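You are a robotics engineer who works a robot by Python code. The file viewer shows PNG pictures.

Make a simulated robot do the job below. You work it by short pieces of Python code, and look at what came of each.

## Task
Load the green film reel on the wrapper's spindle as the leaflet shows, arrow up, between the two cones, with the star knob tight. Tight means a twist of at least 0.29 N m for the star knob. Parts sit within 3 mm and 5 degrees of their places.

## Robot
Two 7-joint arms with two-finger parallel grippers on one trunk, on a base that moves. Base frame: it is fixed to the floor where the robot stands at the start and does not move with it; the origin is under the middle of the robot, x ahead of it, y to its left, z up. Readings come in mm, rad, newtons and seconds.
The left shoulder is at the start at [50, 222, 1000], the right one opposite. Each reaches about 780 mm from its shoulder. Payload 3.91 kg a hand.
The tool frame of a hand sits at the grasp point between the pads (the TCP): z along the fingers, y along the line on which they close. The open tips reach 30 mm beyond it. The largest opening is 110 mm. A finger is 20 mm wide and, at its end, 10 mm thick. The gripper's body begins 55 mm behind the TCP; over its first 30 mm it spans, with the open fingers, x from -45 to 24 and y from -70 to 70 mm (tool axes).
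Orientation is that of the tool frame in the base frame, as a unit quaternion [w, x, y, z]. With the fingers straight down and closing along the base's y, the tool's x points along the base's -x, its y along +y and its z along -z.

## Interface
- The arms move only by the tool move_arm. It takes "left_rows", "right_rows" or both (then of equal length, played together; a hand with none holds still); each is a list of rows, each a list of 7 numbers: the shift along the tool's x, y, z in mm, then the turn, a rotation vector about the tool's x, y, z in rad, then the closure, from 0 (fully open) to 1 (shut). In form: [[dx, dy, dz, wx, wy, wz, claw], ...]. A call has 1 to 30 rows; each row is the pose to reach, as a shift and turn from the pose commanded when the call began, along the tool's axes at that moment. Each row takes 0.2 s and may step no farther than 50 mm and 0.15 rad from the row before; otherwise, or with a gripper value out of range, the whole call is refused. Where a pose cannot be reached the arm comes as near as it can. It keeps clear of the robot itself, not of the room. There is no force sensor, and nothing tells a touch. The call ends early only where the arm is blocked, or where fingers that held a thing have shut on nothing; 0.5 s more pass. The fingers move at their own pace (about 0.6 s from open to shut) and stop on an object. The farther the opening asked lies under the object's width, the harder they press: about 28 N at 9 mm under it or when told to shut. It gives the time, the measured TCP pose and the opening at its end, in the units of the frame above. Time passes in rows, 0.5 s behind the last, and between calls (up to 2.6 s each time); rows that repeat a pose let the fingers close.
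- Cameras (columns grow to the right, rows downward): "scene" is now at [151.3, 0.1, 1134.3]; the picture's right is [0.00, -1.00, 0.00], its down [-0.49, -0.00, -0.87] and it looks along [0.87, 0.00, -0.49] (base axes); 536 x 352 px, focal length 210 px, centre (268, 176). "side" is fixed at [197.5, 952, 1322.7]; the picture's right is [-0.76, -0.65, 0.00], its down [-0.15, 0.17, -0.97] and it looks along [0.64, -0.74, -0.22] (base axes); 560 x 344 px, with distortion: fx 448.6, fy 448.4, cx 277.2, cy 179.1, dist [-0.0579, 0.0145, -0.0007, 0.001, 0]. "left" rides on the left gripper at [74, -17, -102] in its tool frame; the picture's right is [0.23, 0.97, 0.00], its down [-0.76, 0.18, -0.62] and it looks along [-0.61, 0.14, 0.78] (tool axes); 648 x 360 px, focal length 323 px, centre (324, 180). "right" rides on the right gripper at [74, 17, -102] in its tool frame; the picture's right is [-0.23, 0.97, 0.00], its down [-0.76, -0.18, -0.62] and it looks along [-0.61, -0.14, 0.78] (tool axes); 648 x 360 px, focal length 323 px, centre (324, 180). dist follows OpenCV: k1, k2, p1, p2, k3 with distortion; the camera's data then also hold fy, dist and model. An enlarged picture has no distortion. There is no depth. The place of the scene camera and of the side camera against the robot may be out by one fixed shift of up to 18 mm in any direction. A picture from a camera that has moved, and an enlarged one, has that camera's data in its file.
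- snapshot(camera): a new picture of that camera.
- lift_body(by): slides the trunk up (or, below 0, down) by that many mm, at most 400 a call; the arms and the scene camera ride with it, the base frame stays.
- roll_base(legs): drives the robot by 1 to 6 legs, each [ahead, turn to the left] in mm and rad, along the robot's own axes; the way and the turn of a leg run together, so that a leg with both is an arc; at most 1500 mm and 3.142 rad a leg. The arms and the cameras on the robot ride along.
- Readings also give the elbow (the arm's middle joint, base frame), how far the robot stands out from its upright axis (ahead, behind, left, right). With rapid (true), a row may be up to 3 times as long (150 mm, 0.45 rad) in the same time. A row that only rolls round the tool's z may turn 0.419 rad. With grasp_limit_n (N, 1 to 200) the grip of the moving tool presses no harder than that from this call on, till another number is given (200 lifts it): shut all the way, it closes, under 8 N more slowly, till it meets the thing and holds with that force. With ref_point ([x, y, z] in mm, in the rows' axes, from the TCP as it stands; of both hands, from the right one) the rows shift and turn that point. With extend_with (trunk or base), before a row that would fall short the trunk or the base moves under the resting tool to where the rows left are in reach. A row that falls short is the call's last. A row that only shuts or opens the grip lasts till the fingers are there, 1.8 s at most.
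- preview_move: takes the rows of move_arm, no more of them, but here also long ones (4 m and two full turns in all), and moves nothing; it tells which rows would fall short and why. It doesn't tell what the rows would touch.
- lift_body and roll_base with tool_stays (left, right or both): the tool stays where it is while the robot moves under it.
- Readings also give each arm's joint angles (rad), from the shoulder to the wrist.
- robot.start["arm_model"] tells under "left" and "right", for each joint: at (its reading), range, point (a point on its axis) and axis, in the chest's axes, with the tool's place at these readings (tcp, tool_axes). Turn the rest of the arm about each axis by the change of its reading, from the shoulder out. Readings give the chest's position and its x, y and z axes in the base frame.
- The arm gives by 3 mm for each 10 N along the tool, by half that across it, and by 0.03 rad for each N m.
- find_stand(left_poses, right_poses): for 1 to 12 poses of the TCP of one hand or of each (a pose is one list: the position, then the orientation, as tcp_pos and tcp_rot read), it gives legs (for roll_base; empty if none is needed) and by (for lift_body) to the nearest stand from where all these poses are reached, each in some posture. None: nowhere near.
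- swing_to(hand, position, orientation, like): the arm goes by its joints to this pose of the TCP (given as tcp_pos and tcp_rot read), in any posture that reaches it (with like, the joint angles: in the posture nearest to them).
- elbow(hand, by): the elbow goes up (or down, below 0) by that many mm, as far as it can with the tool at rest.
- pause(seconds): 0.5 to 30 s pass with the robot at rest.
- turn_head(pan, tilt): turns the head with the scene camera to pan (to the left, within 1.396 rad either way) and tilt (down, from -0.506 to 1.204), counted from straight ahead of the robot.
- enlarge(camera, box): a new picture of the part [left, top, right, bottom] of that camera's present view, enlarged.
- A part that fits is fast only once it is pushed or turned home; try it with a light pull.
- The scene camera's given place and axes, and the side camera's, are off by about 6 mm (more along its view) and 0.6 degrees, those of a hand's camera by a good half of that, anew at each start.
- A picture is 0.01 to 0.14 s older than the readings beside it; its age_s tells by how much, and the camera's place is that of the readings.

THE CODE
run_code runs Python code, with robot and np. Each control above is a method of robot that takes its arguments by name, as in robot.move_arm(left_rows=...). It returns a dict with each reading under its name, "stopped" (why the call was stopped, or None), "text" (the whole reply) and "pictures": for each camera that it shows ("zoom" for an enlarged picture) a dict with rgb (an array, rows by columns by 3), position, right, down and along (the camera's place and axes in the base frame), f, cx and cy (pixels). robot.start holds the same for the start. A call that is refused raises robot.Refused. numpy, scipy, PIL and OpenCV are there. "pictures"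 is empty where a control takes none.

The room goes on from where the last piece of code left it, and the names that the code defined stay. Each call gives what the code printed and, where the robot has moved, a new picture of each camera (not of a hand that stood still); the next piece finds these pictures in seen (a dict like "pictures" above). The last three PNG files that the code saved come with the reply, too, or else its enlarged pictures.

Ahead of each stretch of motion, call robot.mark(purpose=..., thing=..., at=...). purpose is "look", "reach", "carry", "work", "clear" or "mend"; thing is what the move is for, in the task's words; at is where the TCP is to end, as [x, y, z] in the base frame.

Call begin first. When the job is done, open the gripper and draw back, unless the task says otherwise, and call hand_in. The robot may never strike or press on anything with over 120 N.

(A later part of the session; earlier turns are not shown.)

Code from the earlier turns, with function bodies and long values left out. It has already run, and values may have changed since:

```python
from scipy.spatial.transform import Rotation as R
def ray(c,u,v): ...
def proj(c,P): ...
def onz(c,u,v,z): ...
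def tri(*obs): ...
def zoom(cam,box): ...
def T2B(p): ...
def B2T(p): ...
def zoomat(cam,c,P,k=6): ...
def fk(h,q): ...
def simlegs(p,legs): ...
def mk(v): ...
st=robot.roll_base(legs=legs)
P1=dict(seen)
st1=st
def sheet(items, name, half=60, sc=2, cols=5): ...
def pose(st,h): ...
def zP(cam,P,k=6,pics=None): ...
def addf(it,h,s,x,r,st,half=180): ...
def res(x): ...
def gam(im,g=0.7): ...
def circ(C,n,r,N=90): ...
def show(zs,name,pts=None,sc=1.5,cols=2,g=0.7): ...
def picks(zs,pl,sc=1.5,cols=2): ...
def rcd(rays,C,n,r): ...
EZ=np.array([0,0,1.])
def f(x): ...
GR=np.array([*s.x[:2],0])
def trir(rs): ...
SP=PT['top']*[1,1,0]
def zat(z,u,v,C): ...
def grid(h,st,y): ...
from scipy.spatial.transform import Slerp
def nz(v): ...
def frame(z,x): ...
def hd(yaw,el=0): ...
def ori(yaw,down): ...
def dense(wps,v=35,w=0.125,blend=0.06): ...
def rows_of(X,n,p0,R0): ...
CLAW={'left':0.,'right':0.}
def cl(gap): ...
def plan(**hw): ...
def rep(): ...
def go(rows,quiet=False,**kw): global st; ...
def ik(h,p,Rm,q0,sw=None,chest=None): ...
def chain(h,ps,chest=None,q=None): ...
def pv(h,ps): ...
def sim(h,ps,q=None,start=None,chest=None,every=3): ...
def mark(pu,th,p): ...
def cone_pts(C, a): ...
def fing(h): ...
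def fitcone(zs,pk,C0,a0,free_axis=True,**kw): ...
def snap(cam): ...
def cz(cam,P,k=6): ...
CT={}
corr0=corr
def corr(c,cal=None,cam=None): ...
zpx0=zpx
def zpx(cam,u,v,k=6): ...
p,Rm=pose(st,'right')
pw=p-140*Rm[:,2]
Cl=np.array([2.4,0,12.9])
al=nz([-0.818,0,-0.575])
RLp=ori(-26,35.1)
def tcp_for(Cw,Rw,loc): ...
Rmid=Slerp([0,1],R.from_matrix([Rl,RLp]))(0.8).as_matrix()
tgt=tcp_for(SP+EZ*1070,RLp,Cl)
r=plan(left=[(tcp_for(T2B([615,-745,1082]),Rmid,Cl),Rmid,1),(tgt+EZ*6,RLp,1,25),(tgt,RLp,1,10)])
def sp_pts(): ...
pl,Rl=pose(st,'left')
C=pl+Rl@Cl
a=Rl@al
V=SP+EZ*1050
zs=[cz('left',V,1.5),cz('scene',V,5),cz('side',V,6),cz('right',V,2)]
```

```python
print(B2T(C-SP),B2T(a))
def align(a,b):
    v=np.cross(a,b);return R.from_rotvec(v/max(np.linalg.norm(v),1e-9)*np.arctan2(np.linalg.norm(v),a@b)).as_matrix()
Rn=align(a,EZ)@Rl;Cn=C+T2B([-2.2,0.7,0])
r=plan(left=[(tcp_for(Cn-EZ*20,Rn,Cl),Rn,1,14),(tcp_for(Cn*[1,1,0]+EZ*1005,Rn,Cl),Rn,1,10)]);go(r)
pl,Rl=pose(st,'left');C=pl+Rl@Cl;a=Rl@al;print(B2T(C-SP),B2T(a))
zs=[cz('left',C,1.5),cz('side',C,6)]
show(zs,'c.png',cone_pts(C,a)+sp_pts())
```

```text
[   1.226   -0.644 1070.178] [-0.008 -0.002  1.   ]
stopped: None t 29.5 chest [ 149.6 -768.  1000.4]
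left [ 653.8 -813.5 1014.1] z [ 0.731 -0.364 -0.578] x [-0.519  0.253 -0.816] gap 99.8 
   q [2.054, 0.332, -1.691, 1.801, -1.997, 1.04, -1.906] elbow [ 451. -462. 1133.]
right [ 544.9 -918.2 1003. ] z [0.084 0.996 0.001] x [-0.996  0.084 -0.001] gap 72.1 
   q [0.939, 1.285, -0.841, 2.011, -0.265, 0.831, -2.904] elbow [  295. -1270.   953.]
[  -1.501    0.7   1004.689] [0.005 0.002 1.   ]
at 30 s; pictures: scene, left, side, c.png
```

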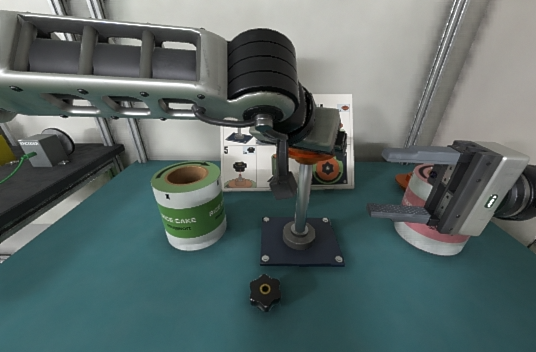

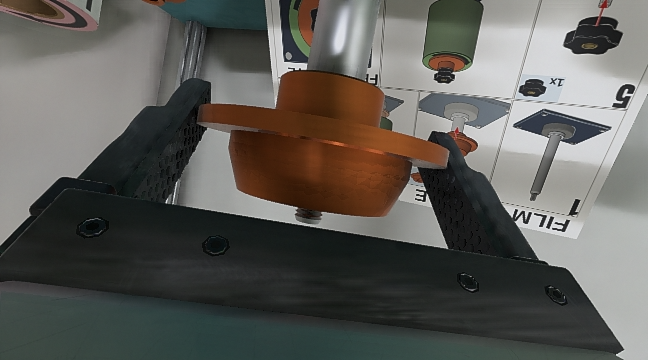

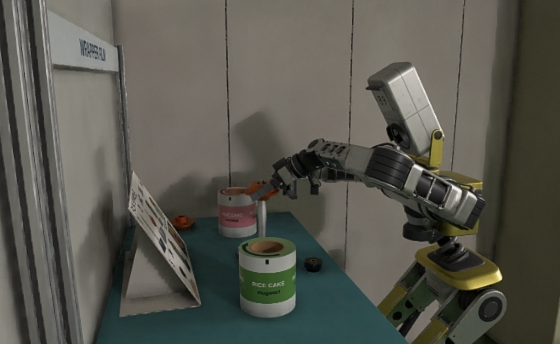

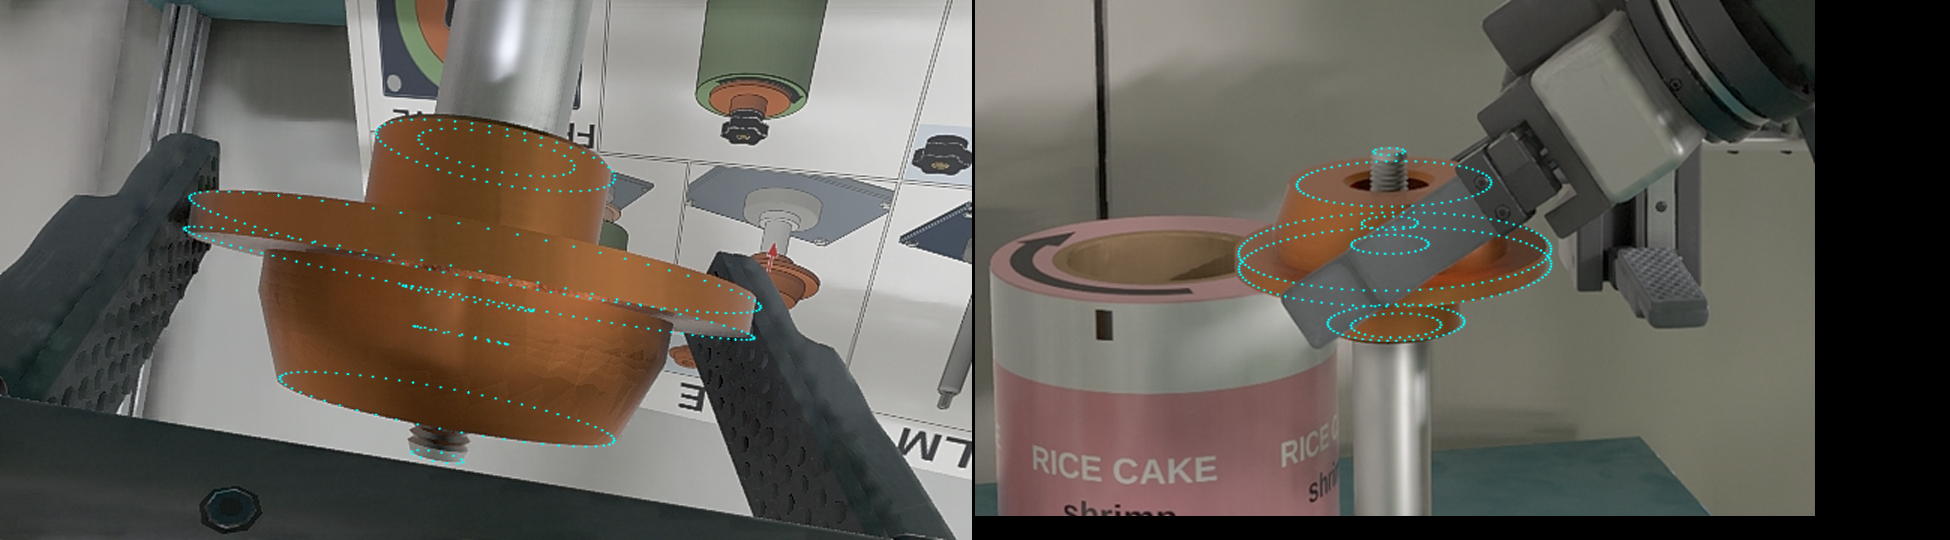

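```python
Rn2=align(nz(a+EZ),EZ)@Rl
r=plan(left=[(tcp_for(C*[1,1,0]+EZ*850,Rn2,Cl),Rn2,1,18),(tcp_for(C*[1,1,0]+EZ*837.7,Rn2,Cl),Rn2,1,7)])
print(robot.preview_move(**r)['text']);go(r)
pl,Rl=pose(st,'left');C=pl+Rl@Cl;a=Rl@al;print(B2T(C-SP),B2T(a))
zs=[cz('left',C,1.5),cz('right',C-EZ*10,2)]
show(zs,'c.png',sp_pts())
```

```text
every row is in reach
stopped: None t 32.2 chest [ 149.4 -767.8  999.2]
left [ 653.6 -814.4  849.1] z [ 0.732 -0.361 -0.578] x [-0.52   0.252 -0.816] gap 99.8 
   q [1.745, 0.298, -1.894, 1.878, -2.517, 0.986, -1.59] elbow [ 482. -472. 1042.]
right [ 544.7 -918.2 1003.1] z [0.084 0.996 0.001] x [-0.996  0.084 -0.001] gap 72.1 
   q [0.941, 1.285, -0.841, 2.011, -0.265, 0.831, -2.901] elbow [  295. -1270.   953.]
[ -1.689  -0.171 839.691] [0.004 0.001 1.   ]
at 32 s; pictures: scene, left, side, c.png
```

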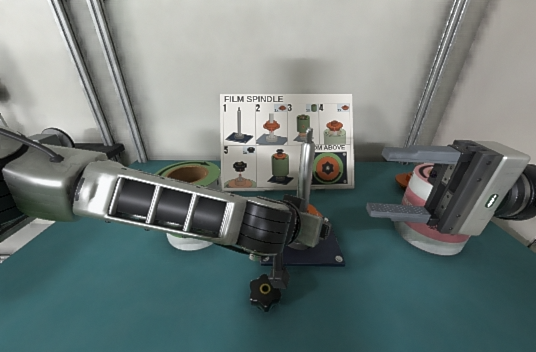

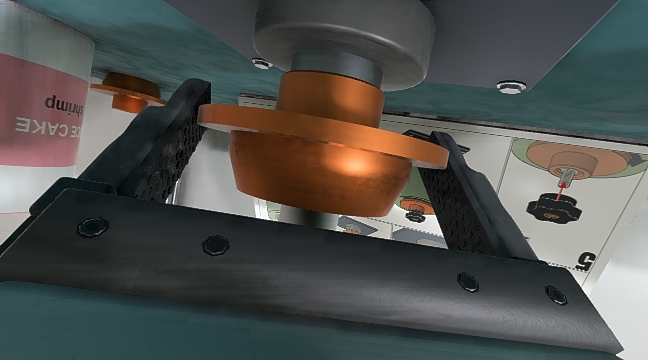

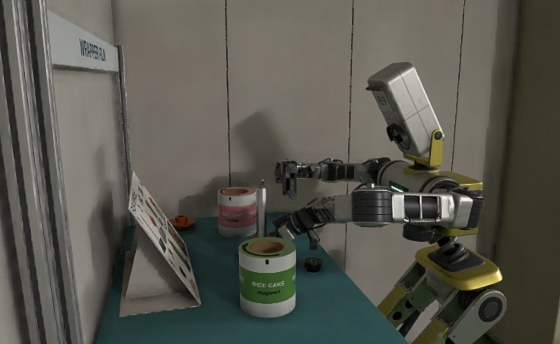

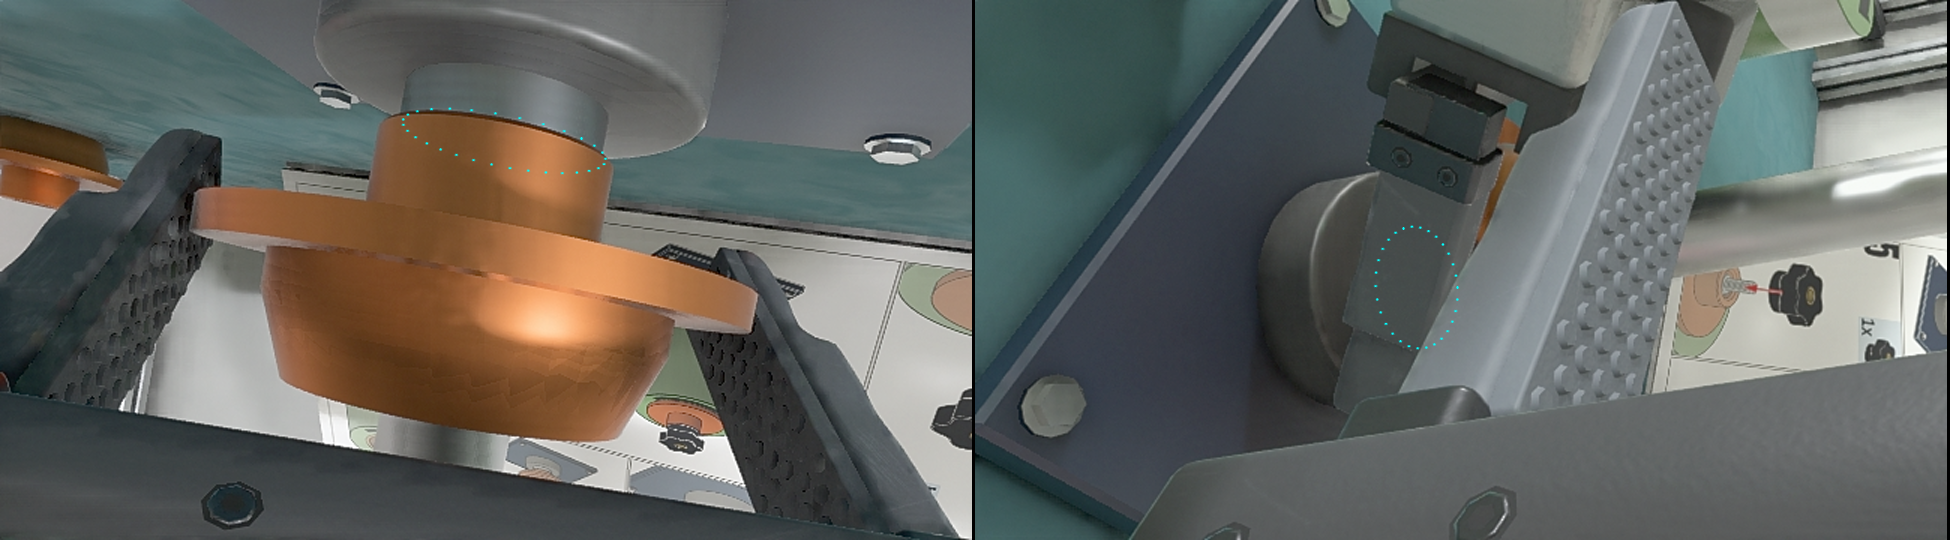

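```python
RLr=ori(-70,90);yr=RLr[:,1];print(B2T(yr))
pg=GR-53.3*yr+EZ*929.5
pl,Rl=pose(st,'left')
mark('clear','first cone',pl-80*Rl[:,2])
go({'left_rows':[[0,0,0,0,0,0,0]]},quiet=True)
mark('reach','green film reel',pg)
Rm_=Slerp([0,1],R.from_matrix([Rl,RLr]))(0.6).as_matrix()
RRf=ori(-21,66)
r=plan(left=[(pl-80*Rl[:,2],Rl,0,28),(T2B([590,-700,992]),Rm_,cl(80)),(pg+EZ*55,RLr,cl(54))],right=[(T2B([530,-1050,900]),RRf,cl(72))])
print(len(r['left_rows']),robot.preview_move(**r)['text']);go(r)
def reel_pts(Tc,a):
    return [circ(Tc,a,68,90),circ(Tc,a,38.3,60),circ(Tc-a*149.5,a,68,90)]
Tg=GR+EZ*929.5
zs=[cz('left',Tg,1.0),cz('scene',Tg,3),cz('side',Tg,5),cz('scene',SP+EZ*838,4)]
show(zs,'c.png',reel_pts(Tg,EZ)+fing('left')+cone_pts(SP+EZ*838.3,EZ))
```

```text
[0.94  0.342 0.   ]
17 left hand would fall short: row 13, 14, 15, 16, 17 (row 13: joint 7 at its end (1 is at the shoulder); short by 16.0 mm and 0.07 rad; another posture of the arm reaches the last pose; with extend_with the robot looks for a place from which the rows are in reach)
stopped: None t 36.3 chest [ 149.4 -767.7  999.6]
left [ 604.7 -665.8  988.2] z [ 0.196 -0.181 -0.964] x [-0.497  0.829 -0.257] gap 68.6 
   q [1.656, 0.536, -1.105, 1.691, -1.541, 1.82, -3.009] elbow [ 454. -405. 1029.]
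right [  529.7 -1029.1   914.6] z [ 0.385  0.143 -0.912] x [-0.883  0.344 -0.319] gap 72.1 
   q [1.386, 1.339, -1.012, 2.292, -1.592, 1.536, -1.859] elbow [  292. -1274.   994.]
at 36 s; pictures: scene, right, left, side, c.png
```

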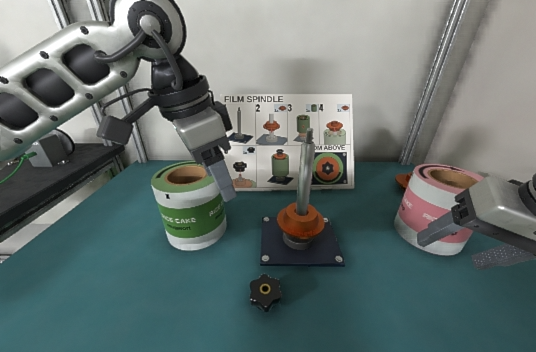

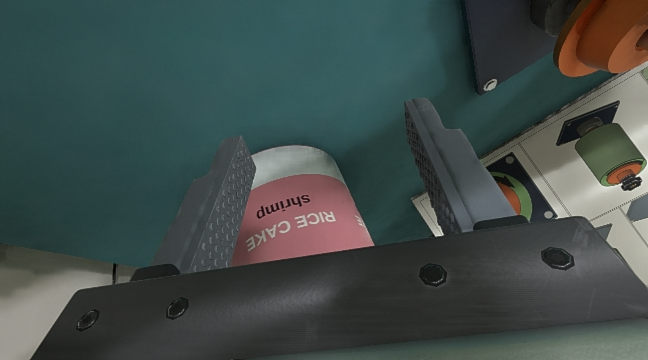

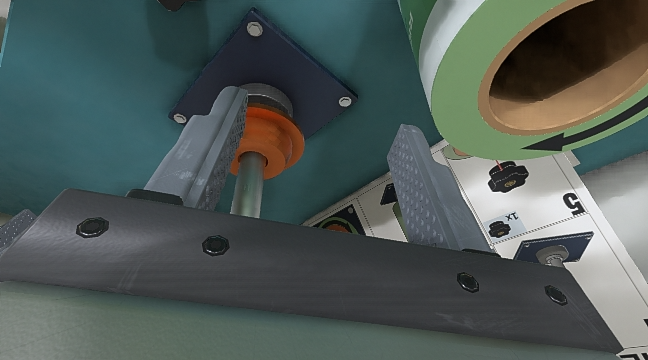

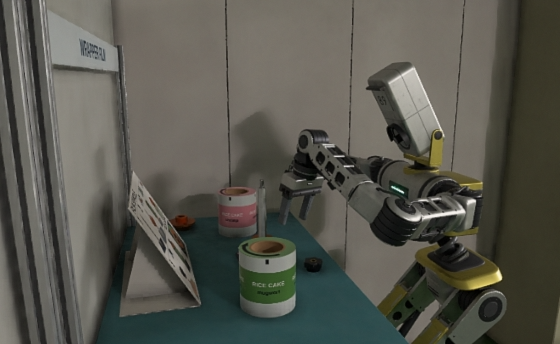

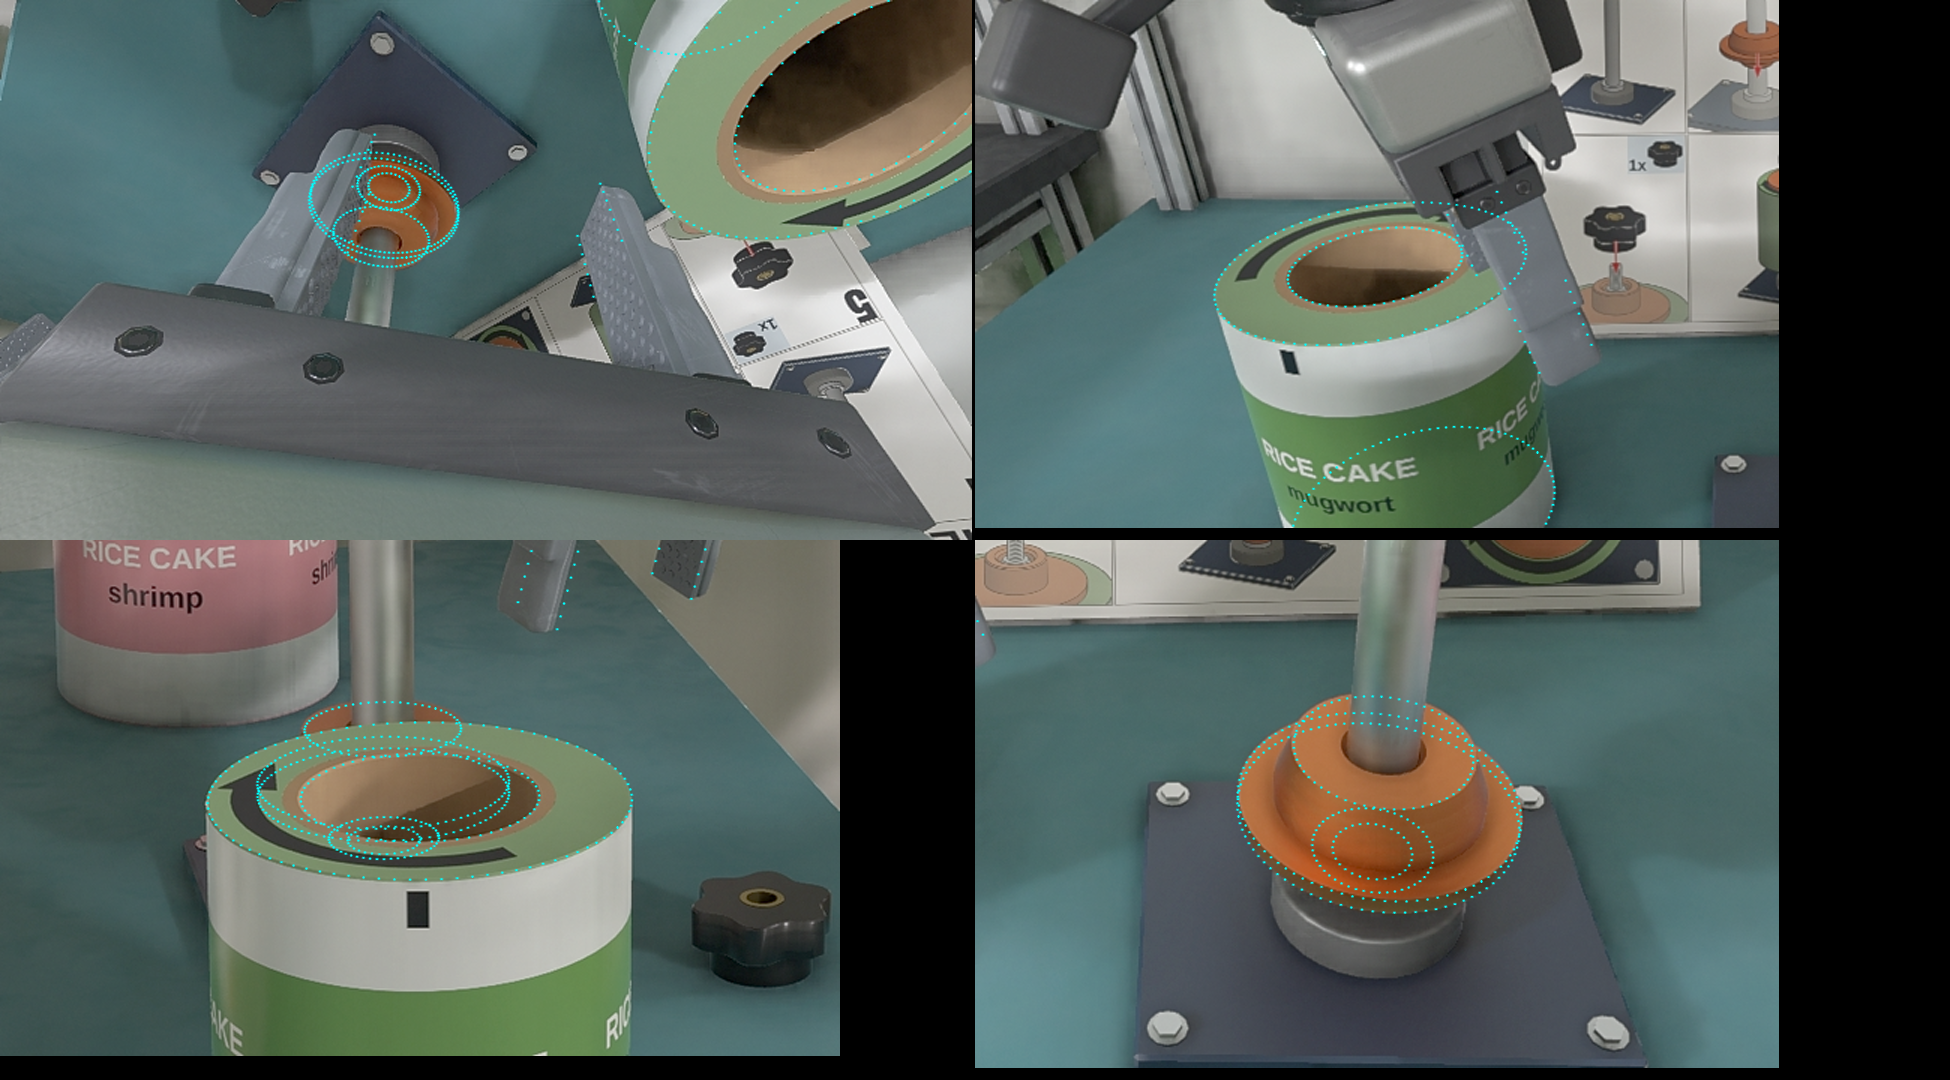

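```python
def ok(r):
    t=robot.preview_move(**r)['text'];print(len(list(r.values())[0]),t);return t.startswith('every row')
RLr=ori(8,90);yr=RLr[:,1]
pg=GR+53.3*yr+EZ*929.5
q=sim('left',[(pg+EZ*55,RLr),(pg,RLr),(pg+EZ*50,RLr)])
ch=np.array(st['chest position'])+EZ*200
ps=SP+53.3*yr
sim('left',[(pg+EZ*278,RLr),(ps+EZ*1207,RLr),(ps+EZ*991,RLr)],q=q,start=(pg+EZ*250,RLr),chest=ch)
mark('reach','green film reel',pg)
r=plan(left=[(pg+EZ*58,RLr,cl(54))])
if ok(r):
    go(r)
    zs=[cz('left',Tg,1.0),cz('scene',Tg,3)]
    show(zs,'c.png',reel_pts(Tg,EZ)+fing('left'));print(B2T(pg))
```

```text
left [ 689. -525.  984.] [ 1.75  0.53 -1.25  1.08 -1.63  2.01 -2.46] maxerr 0.0 maxstep 0.09 elbow [ 455. -406. 1054.] n 12
left [ 689. -525.  930.] [ 1.64  0.59 -1.27  1.19 -1.64  1.91 -2.42] maxerr 0.0 maxstep 0.05 elbow [ 451. -392. 1024.] n 4
left [ 689. -525.  980.] [ 1.74  0.54 -1.25  1.09 -1.63  2.   -2.45] maxerr 0.0 maxstep 0.05 elbow [ 454. -405. 1051.] n 4
left [ 689. -525. 1208.] [ 1.84  0.51 -1.33  1.02 -1.56  2.01 -2.48] maxerr 0.0 maxstep 0.07 elbow [ 452. -412. 1276.] n 3
left [ 656. -765. 1207.] [ 1.86 -0.01 -1.32  0.88 -1.5   1.95 -2.07] maxerr 0.0 maxstep 0.09 elbow [ 480. -564. 1290.] n 9
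left [ 656. -765.  991.] [ 1.48  0.11 -1.49  1.17 -1.68  1.6  -1.96] maxerr 0.0 maxstep 0.07 elbow [ 493. -528. 1175.] n 9
12 every row is in reach
stopped: None t 39.1 chest [ 149.  -767.7  999.8]
left [ 688.4 -524.4  986.4] z [-0.002 -0.006 -1.   ] x [-0.989 -0.147  0.003] gap 53.5 
   q [1.929, 0.548, -1.597, 1.063, -1.374, 1.857, -2.47] elbow [ 443. -403. 1090.]
right [  531.1 -1028.1   913.5] z [ 0.383  0.144 -0.912] x [-0.883  0.345 -0.317] gap 72.1 
   q [1.389, 1.335, -1.009, 2.29, -1.588, 1.541, -1.857] elbow [  294. -1271.   994.]
[ 688.56  -525.052  929.5  ]
at 39 s; pictures: scene, left, side, c.png
```

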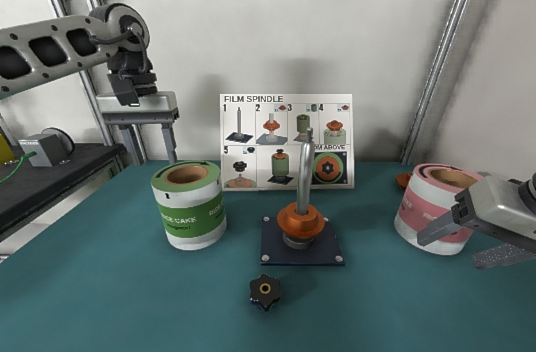

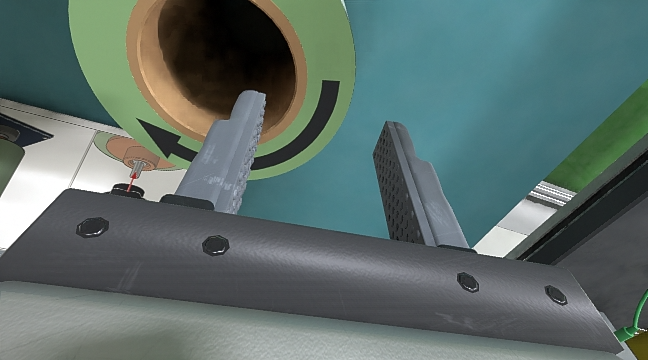

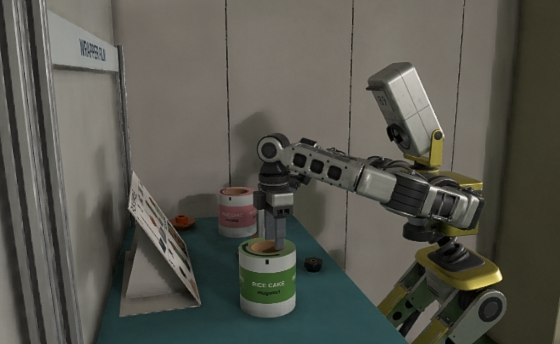

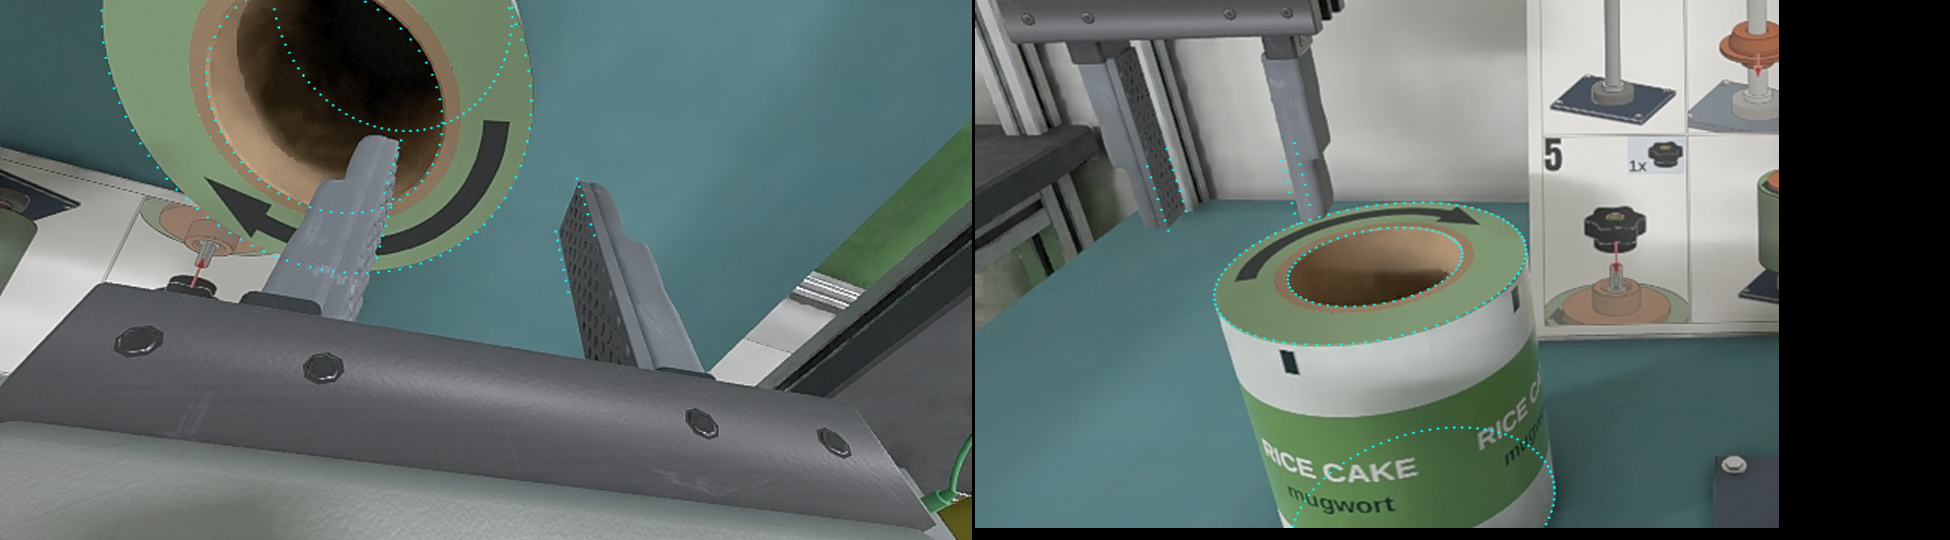

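```python
pg=GR+52.7*yr+EZ*928.5
r=plan(left=[(pg,RLr,cl(54),20)]);go(r)
zs=[cz('left',Tg,1.0),cz('scene',Tg,3)]
show(zs,'c.png',reel_pts(Tg,EZ)+fing('left'))
pl,Rl=pose(st,'left')
if np.linalg.norm(pl-pg)<4:
    go({'left_rows':[[0,0,0,0,0,0,1]]})
    zs+=[cz('left',Tg,1.0),cz('scene',Tg,3)]
    show(zs,'c.png',reel_pts(Tg,EZ)+fing('left'))
```

```text
stopped: None t 40.4 chest [ 149.  -767.7  999.9]
left [ 690.8 -525.6  929.8] z [ 0.     0.006 -1.   ] x [-0.991 -0.135 -0.001] gap 53.5 
   q [1.833, 0.599, -1.614, 1.178, -1.415, 1.752, -2.433] elbow [ 444. -390. 1063.]
right [  531.2 -1028.    913.7] z [ 0.386  0.142 -0.911] x [-0.883  0.344 -0.321] gap 72.1 
   q [1.389, 1.335, -1.009, 2.29, -1.588, 1.539, -1.857] elbow [  294. -1271.   994.]
stopped: None t 41.2 chest [ 149.1 -767.7  999.9]
left [ 690.6 -526.1  929.4] z [-0.002  0.001 -1.   ] x [-0.991 -0.131  0.002] gap 30.4 
   q [1.833, 0.6, -1.613, 1.182, -1.412, 1.752, -2.436] elbow [ 444. -387. 1065.]
right [  531.2 -1028.    913.7] z [ 0.386  0.142 -0.911] x [-0.883  0.344 -0.321] gap 72.1 
   q [1.389, 1.335, -1.009, 2.29, -1.588, 1.539, -1.857] elbow [  294. -1271.   994.]
at 41 s; pictures: scene, left, side, c.png
```

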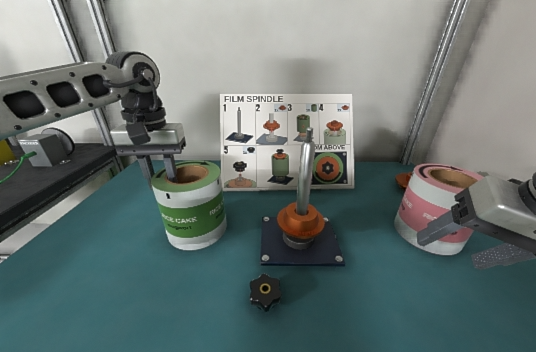

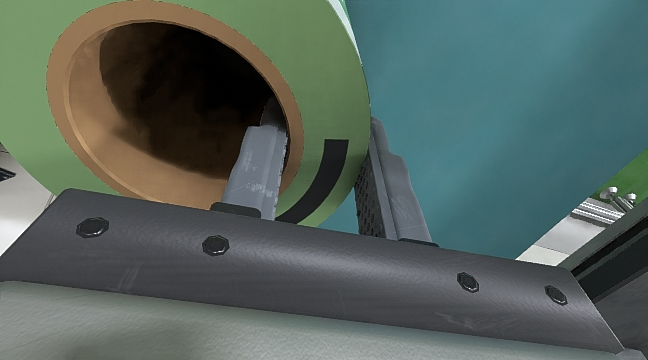

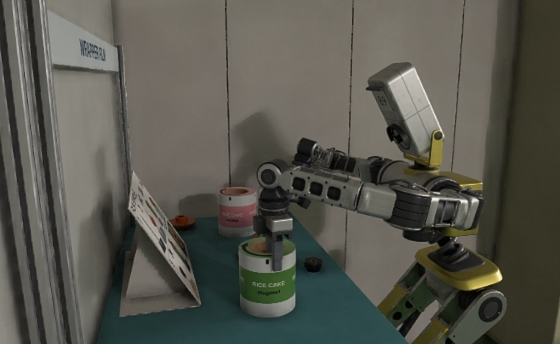

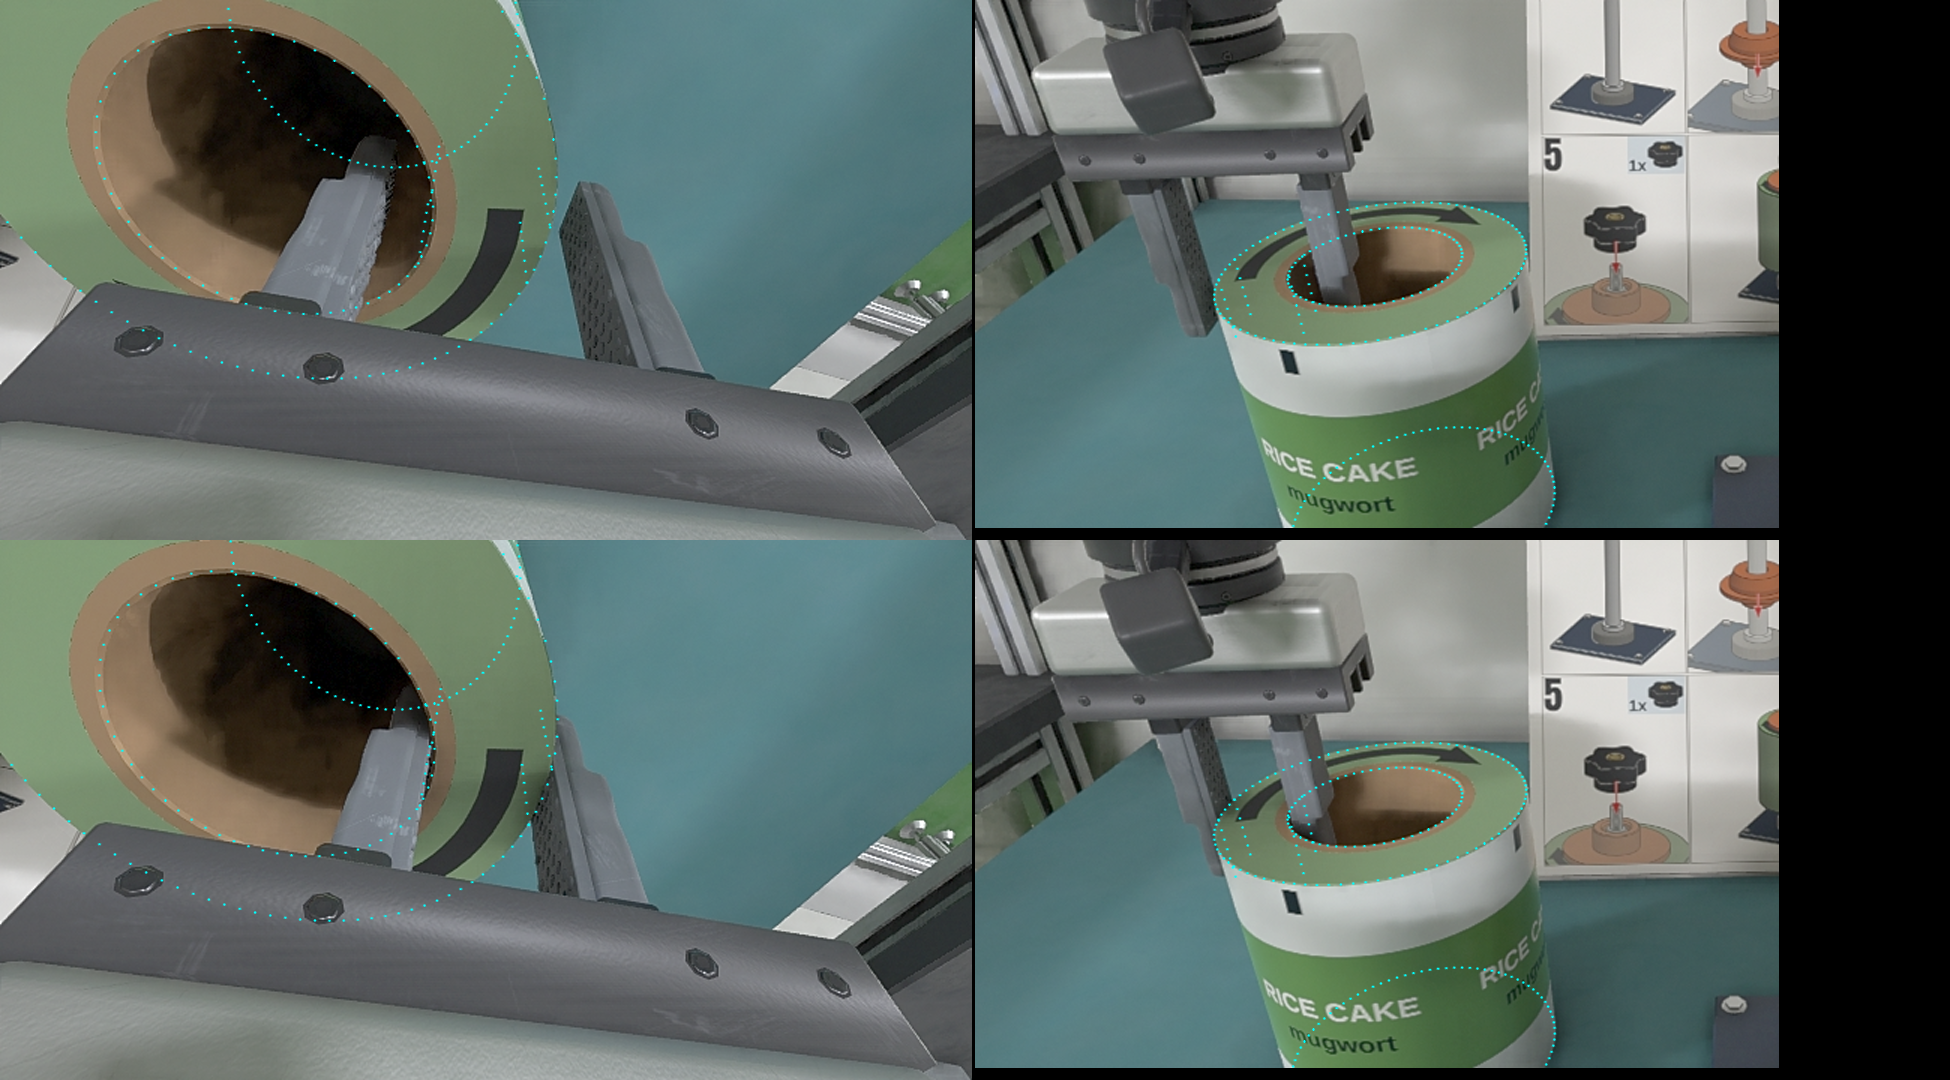

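```python
pl,Rl=pose(st,'left');Tl=Rl.T@(Tg-pl);ul=Rl.T@EZ;print(Tl,ul)
mark('carry','green film reel',SP+52.7*yr+EZ*990)
r=plan(left=[(pl+EZ*12,Rl,1,6),(pl+EZ*45,Rl,1,15)]);go(r)
pl,Rl=pose(st,'left');T=pl+Rl@Tl;u=Rl@ul
zs=[cz('left',T,1.0),cz('scene',T-EZ*70,3),cz('side',T-EZ*70,3.6)]
show(zs,'c.png',reel_pts(T,u))
```

```text
[  1.395 -51.984  -0.15 ] [ 0.002  0.001 -1.   ]
stopped: None t 43.2 chest [ 150.1 -766.5  999.7]
left [ 691.5 -525.2  972.9] z [ 0.004  0.009 -1.   ] x [-0.991 -0.135 -0.005] gap 30.4 
   q [1.902, 0.562, -1.59, 1.1, -1.4, 1.838, -2.464] elbow [ 442. -401. 1085.]
right [  532.7 -1027.9   914.9] z [ 0.383  0.144 -0.912] x [-0.883  0.346 -0.316] gap 72.1 
   q [1.389, 1.335, -1.009, 2.29, -1.588, 1.541, -1.857] elbow [  294. -1271.   994.]
at 43 s; pictures: scene, left, side, c.png
```

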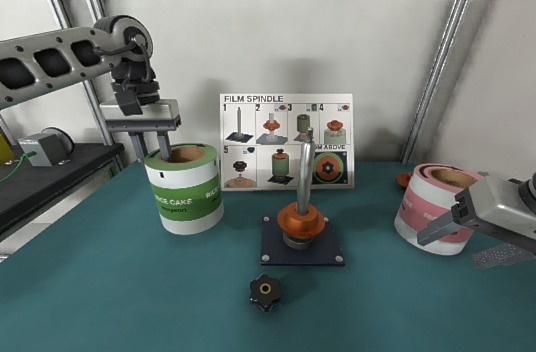

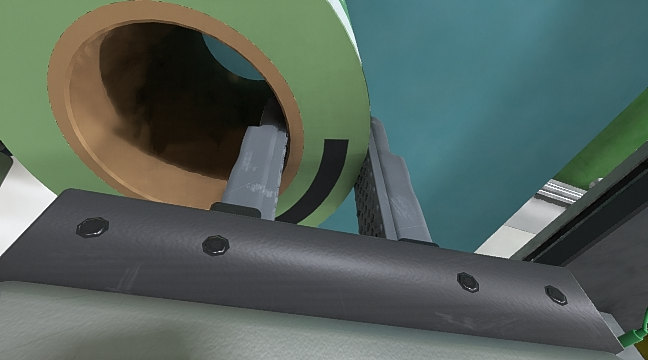

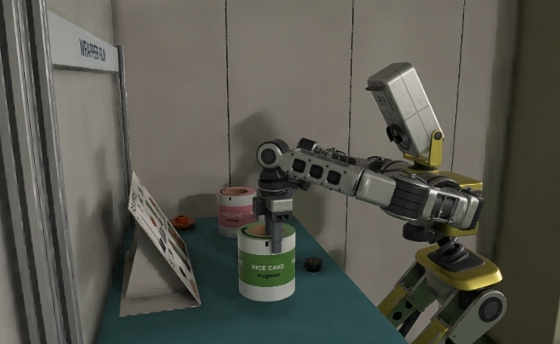

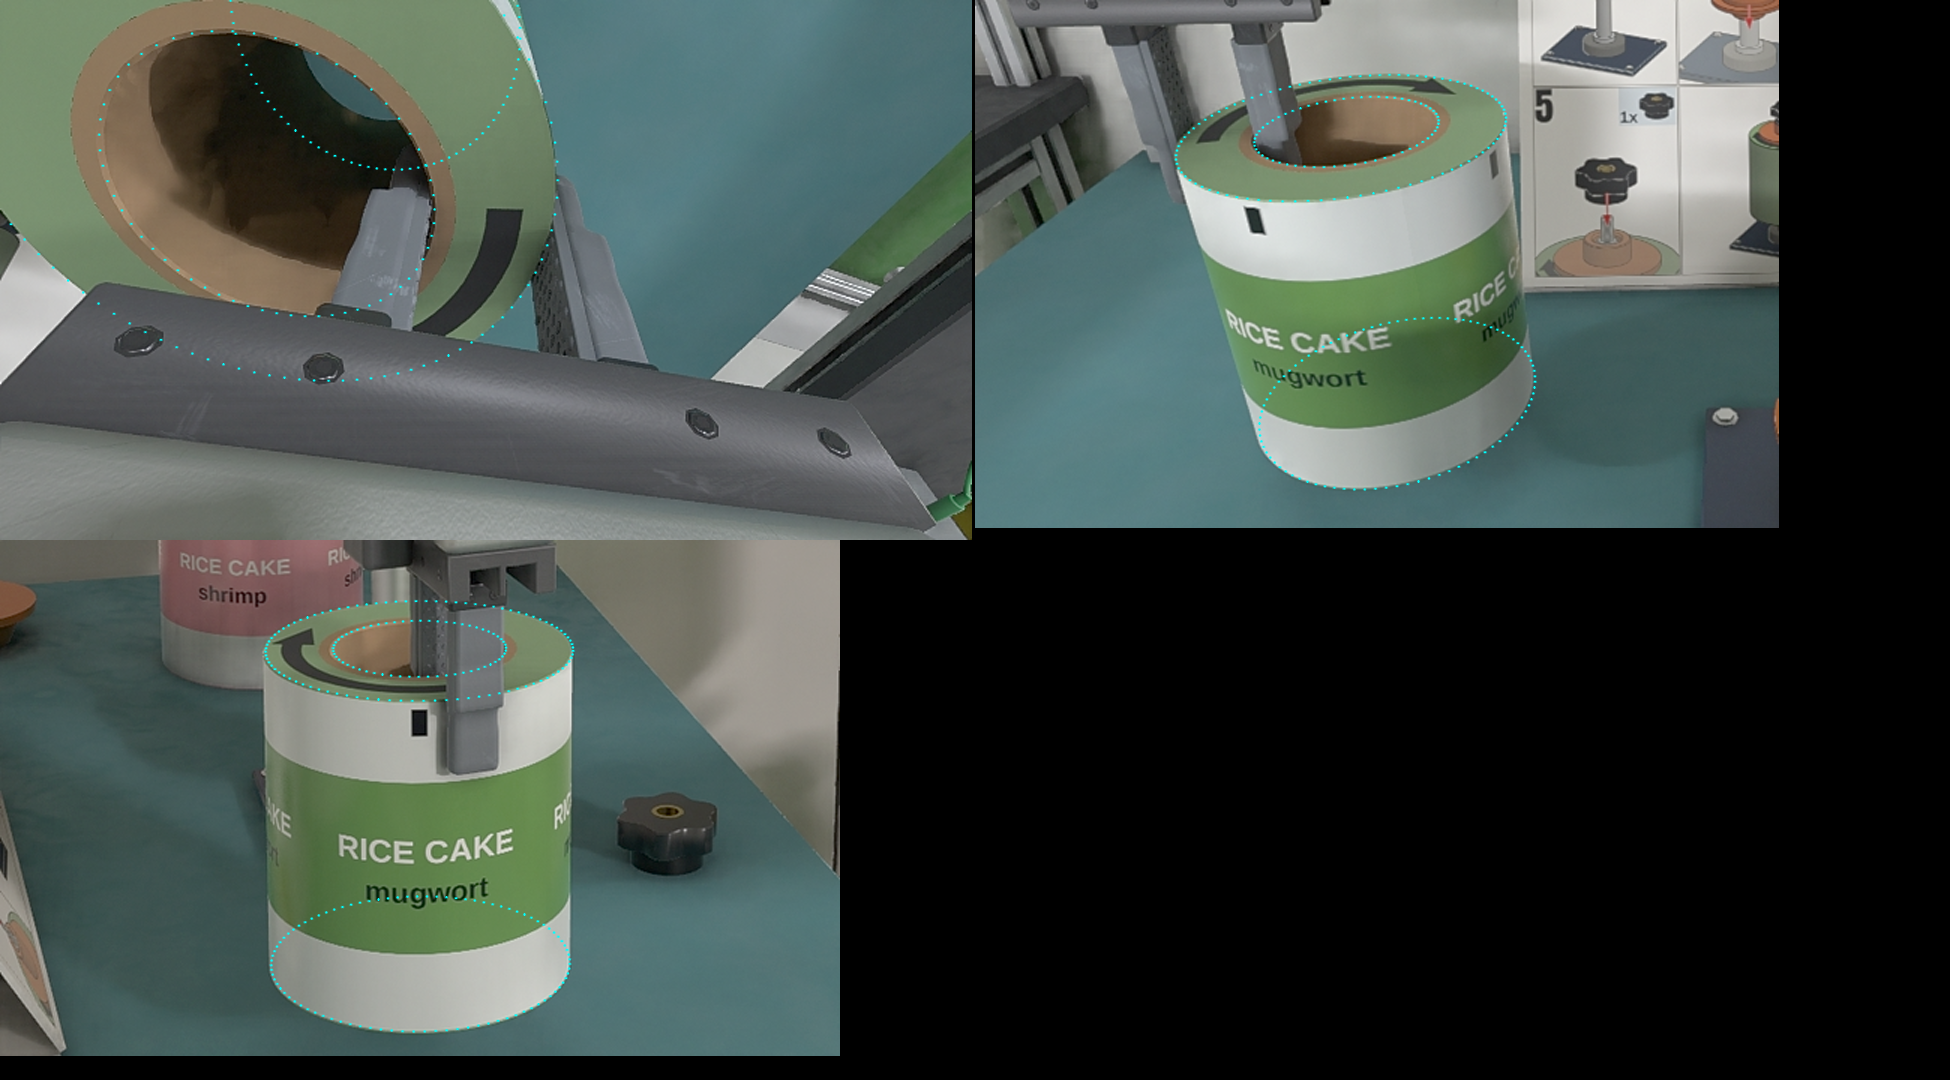

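```python
st=robot.lift_body(by=200);rep()
pl,Rl=pose(st,'left');u=Rl@ul;Rn=align(u,EZ)@Rl
tg=tcp_for(SP+EZ*1205,Rn,Tl)
mid=pl+(tg-pl)*0.4;mid[2]=1210
r=plan(left=[(mid,Rn,1,25),(tg+EZ*2,Rn,1,25)])
if abs(pl[2]-1173)<10 and ok(r):
    go(r)
    pl,Rl=pose(st,'left');T=pl+Rl@Tl;u=Rl@ul;print(B2T(T-SP),B2T(u))
    zs=[cz('left',T,1.0),cz('scene',T-EZ*100,2.5),cz('side',T-EZ*100,3.6)]
    show(zs,'c.png',reel_pts(T,u)+sp_pts())
```

```text
stopped: None t 46.6 chest [ 150.2 -767.1 1200.3]
left [ 692.9 -524.9 1170.9] z [-0.002  0.005 -1.   ] x [-0.991 -0.135  0.001] gap 30.4 
   q [1.908, 0.559, -1.611, 1.094, -1.384, 1.829, -2.47] elbow [ 442. -401. 1284.]
right [  531.1 -1029.6  1113.3] z [ 0.383  0.144 -0.912] x [-0.883  0.346 -0.316] gap 72.1 
   q [1.401, 1.339, -1.026, 2.292, -1.588, 1.534, -1.857] elbow [  292. -1274.  1193.]
13 every row is in reach
stopped: None t 50.1 chest [ 151.8 -768.  1200.4]
left [ 653.9 -765.9 1209.5] z [ 0.003  0.001 -1.   ] x [-0.991 -0.131 -0.003] gap 30.4 
   q [1.993, 0.01, -1.587, 0.902, -1.23, 1.817, -2.093] elbow [ 465. -557. 1322.]
right [  531.4 -1028.   1114.1] z [ 0.383  0.144 -0.912] x [-0.883  0.346 -0.316] gap 72.1 
   q [1.4, 1.339, -1.026, 2.292, -1.59, 1.532, -1.857] elbow [  292. -1272.  1198.]
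[  -4.233    0.664 1209.61 ] [-0.004 -0.     1.   ]
at 50 s; pictures: scene, right, left, side, c.png
```

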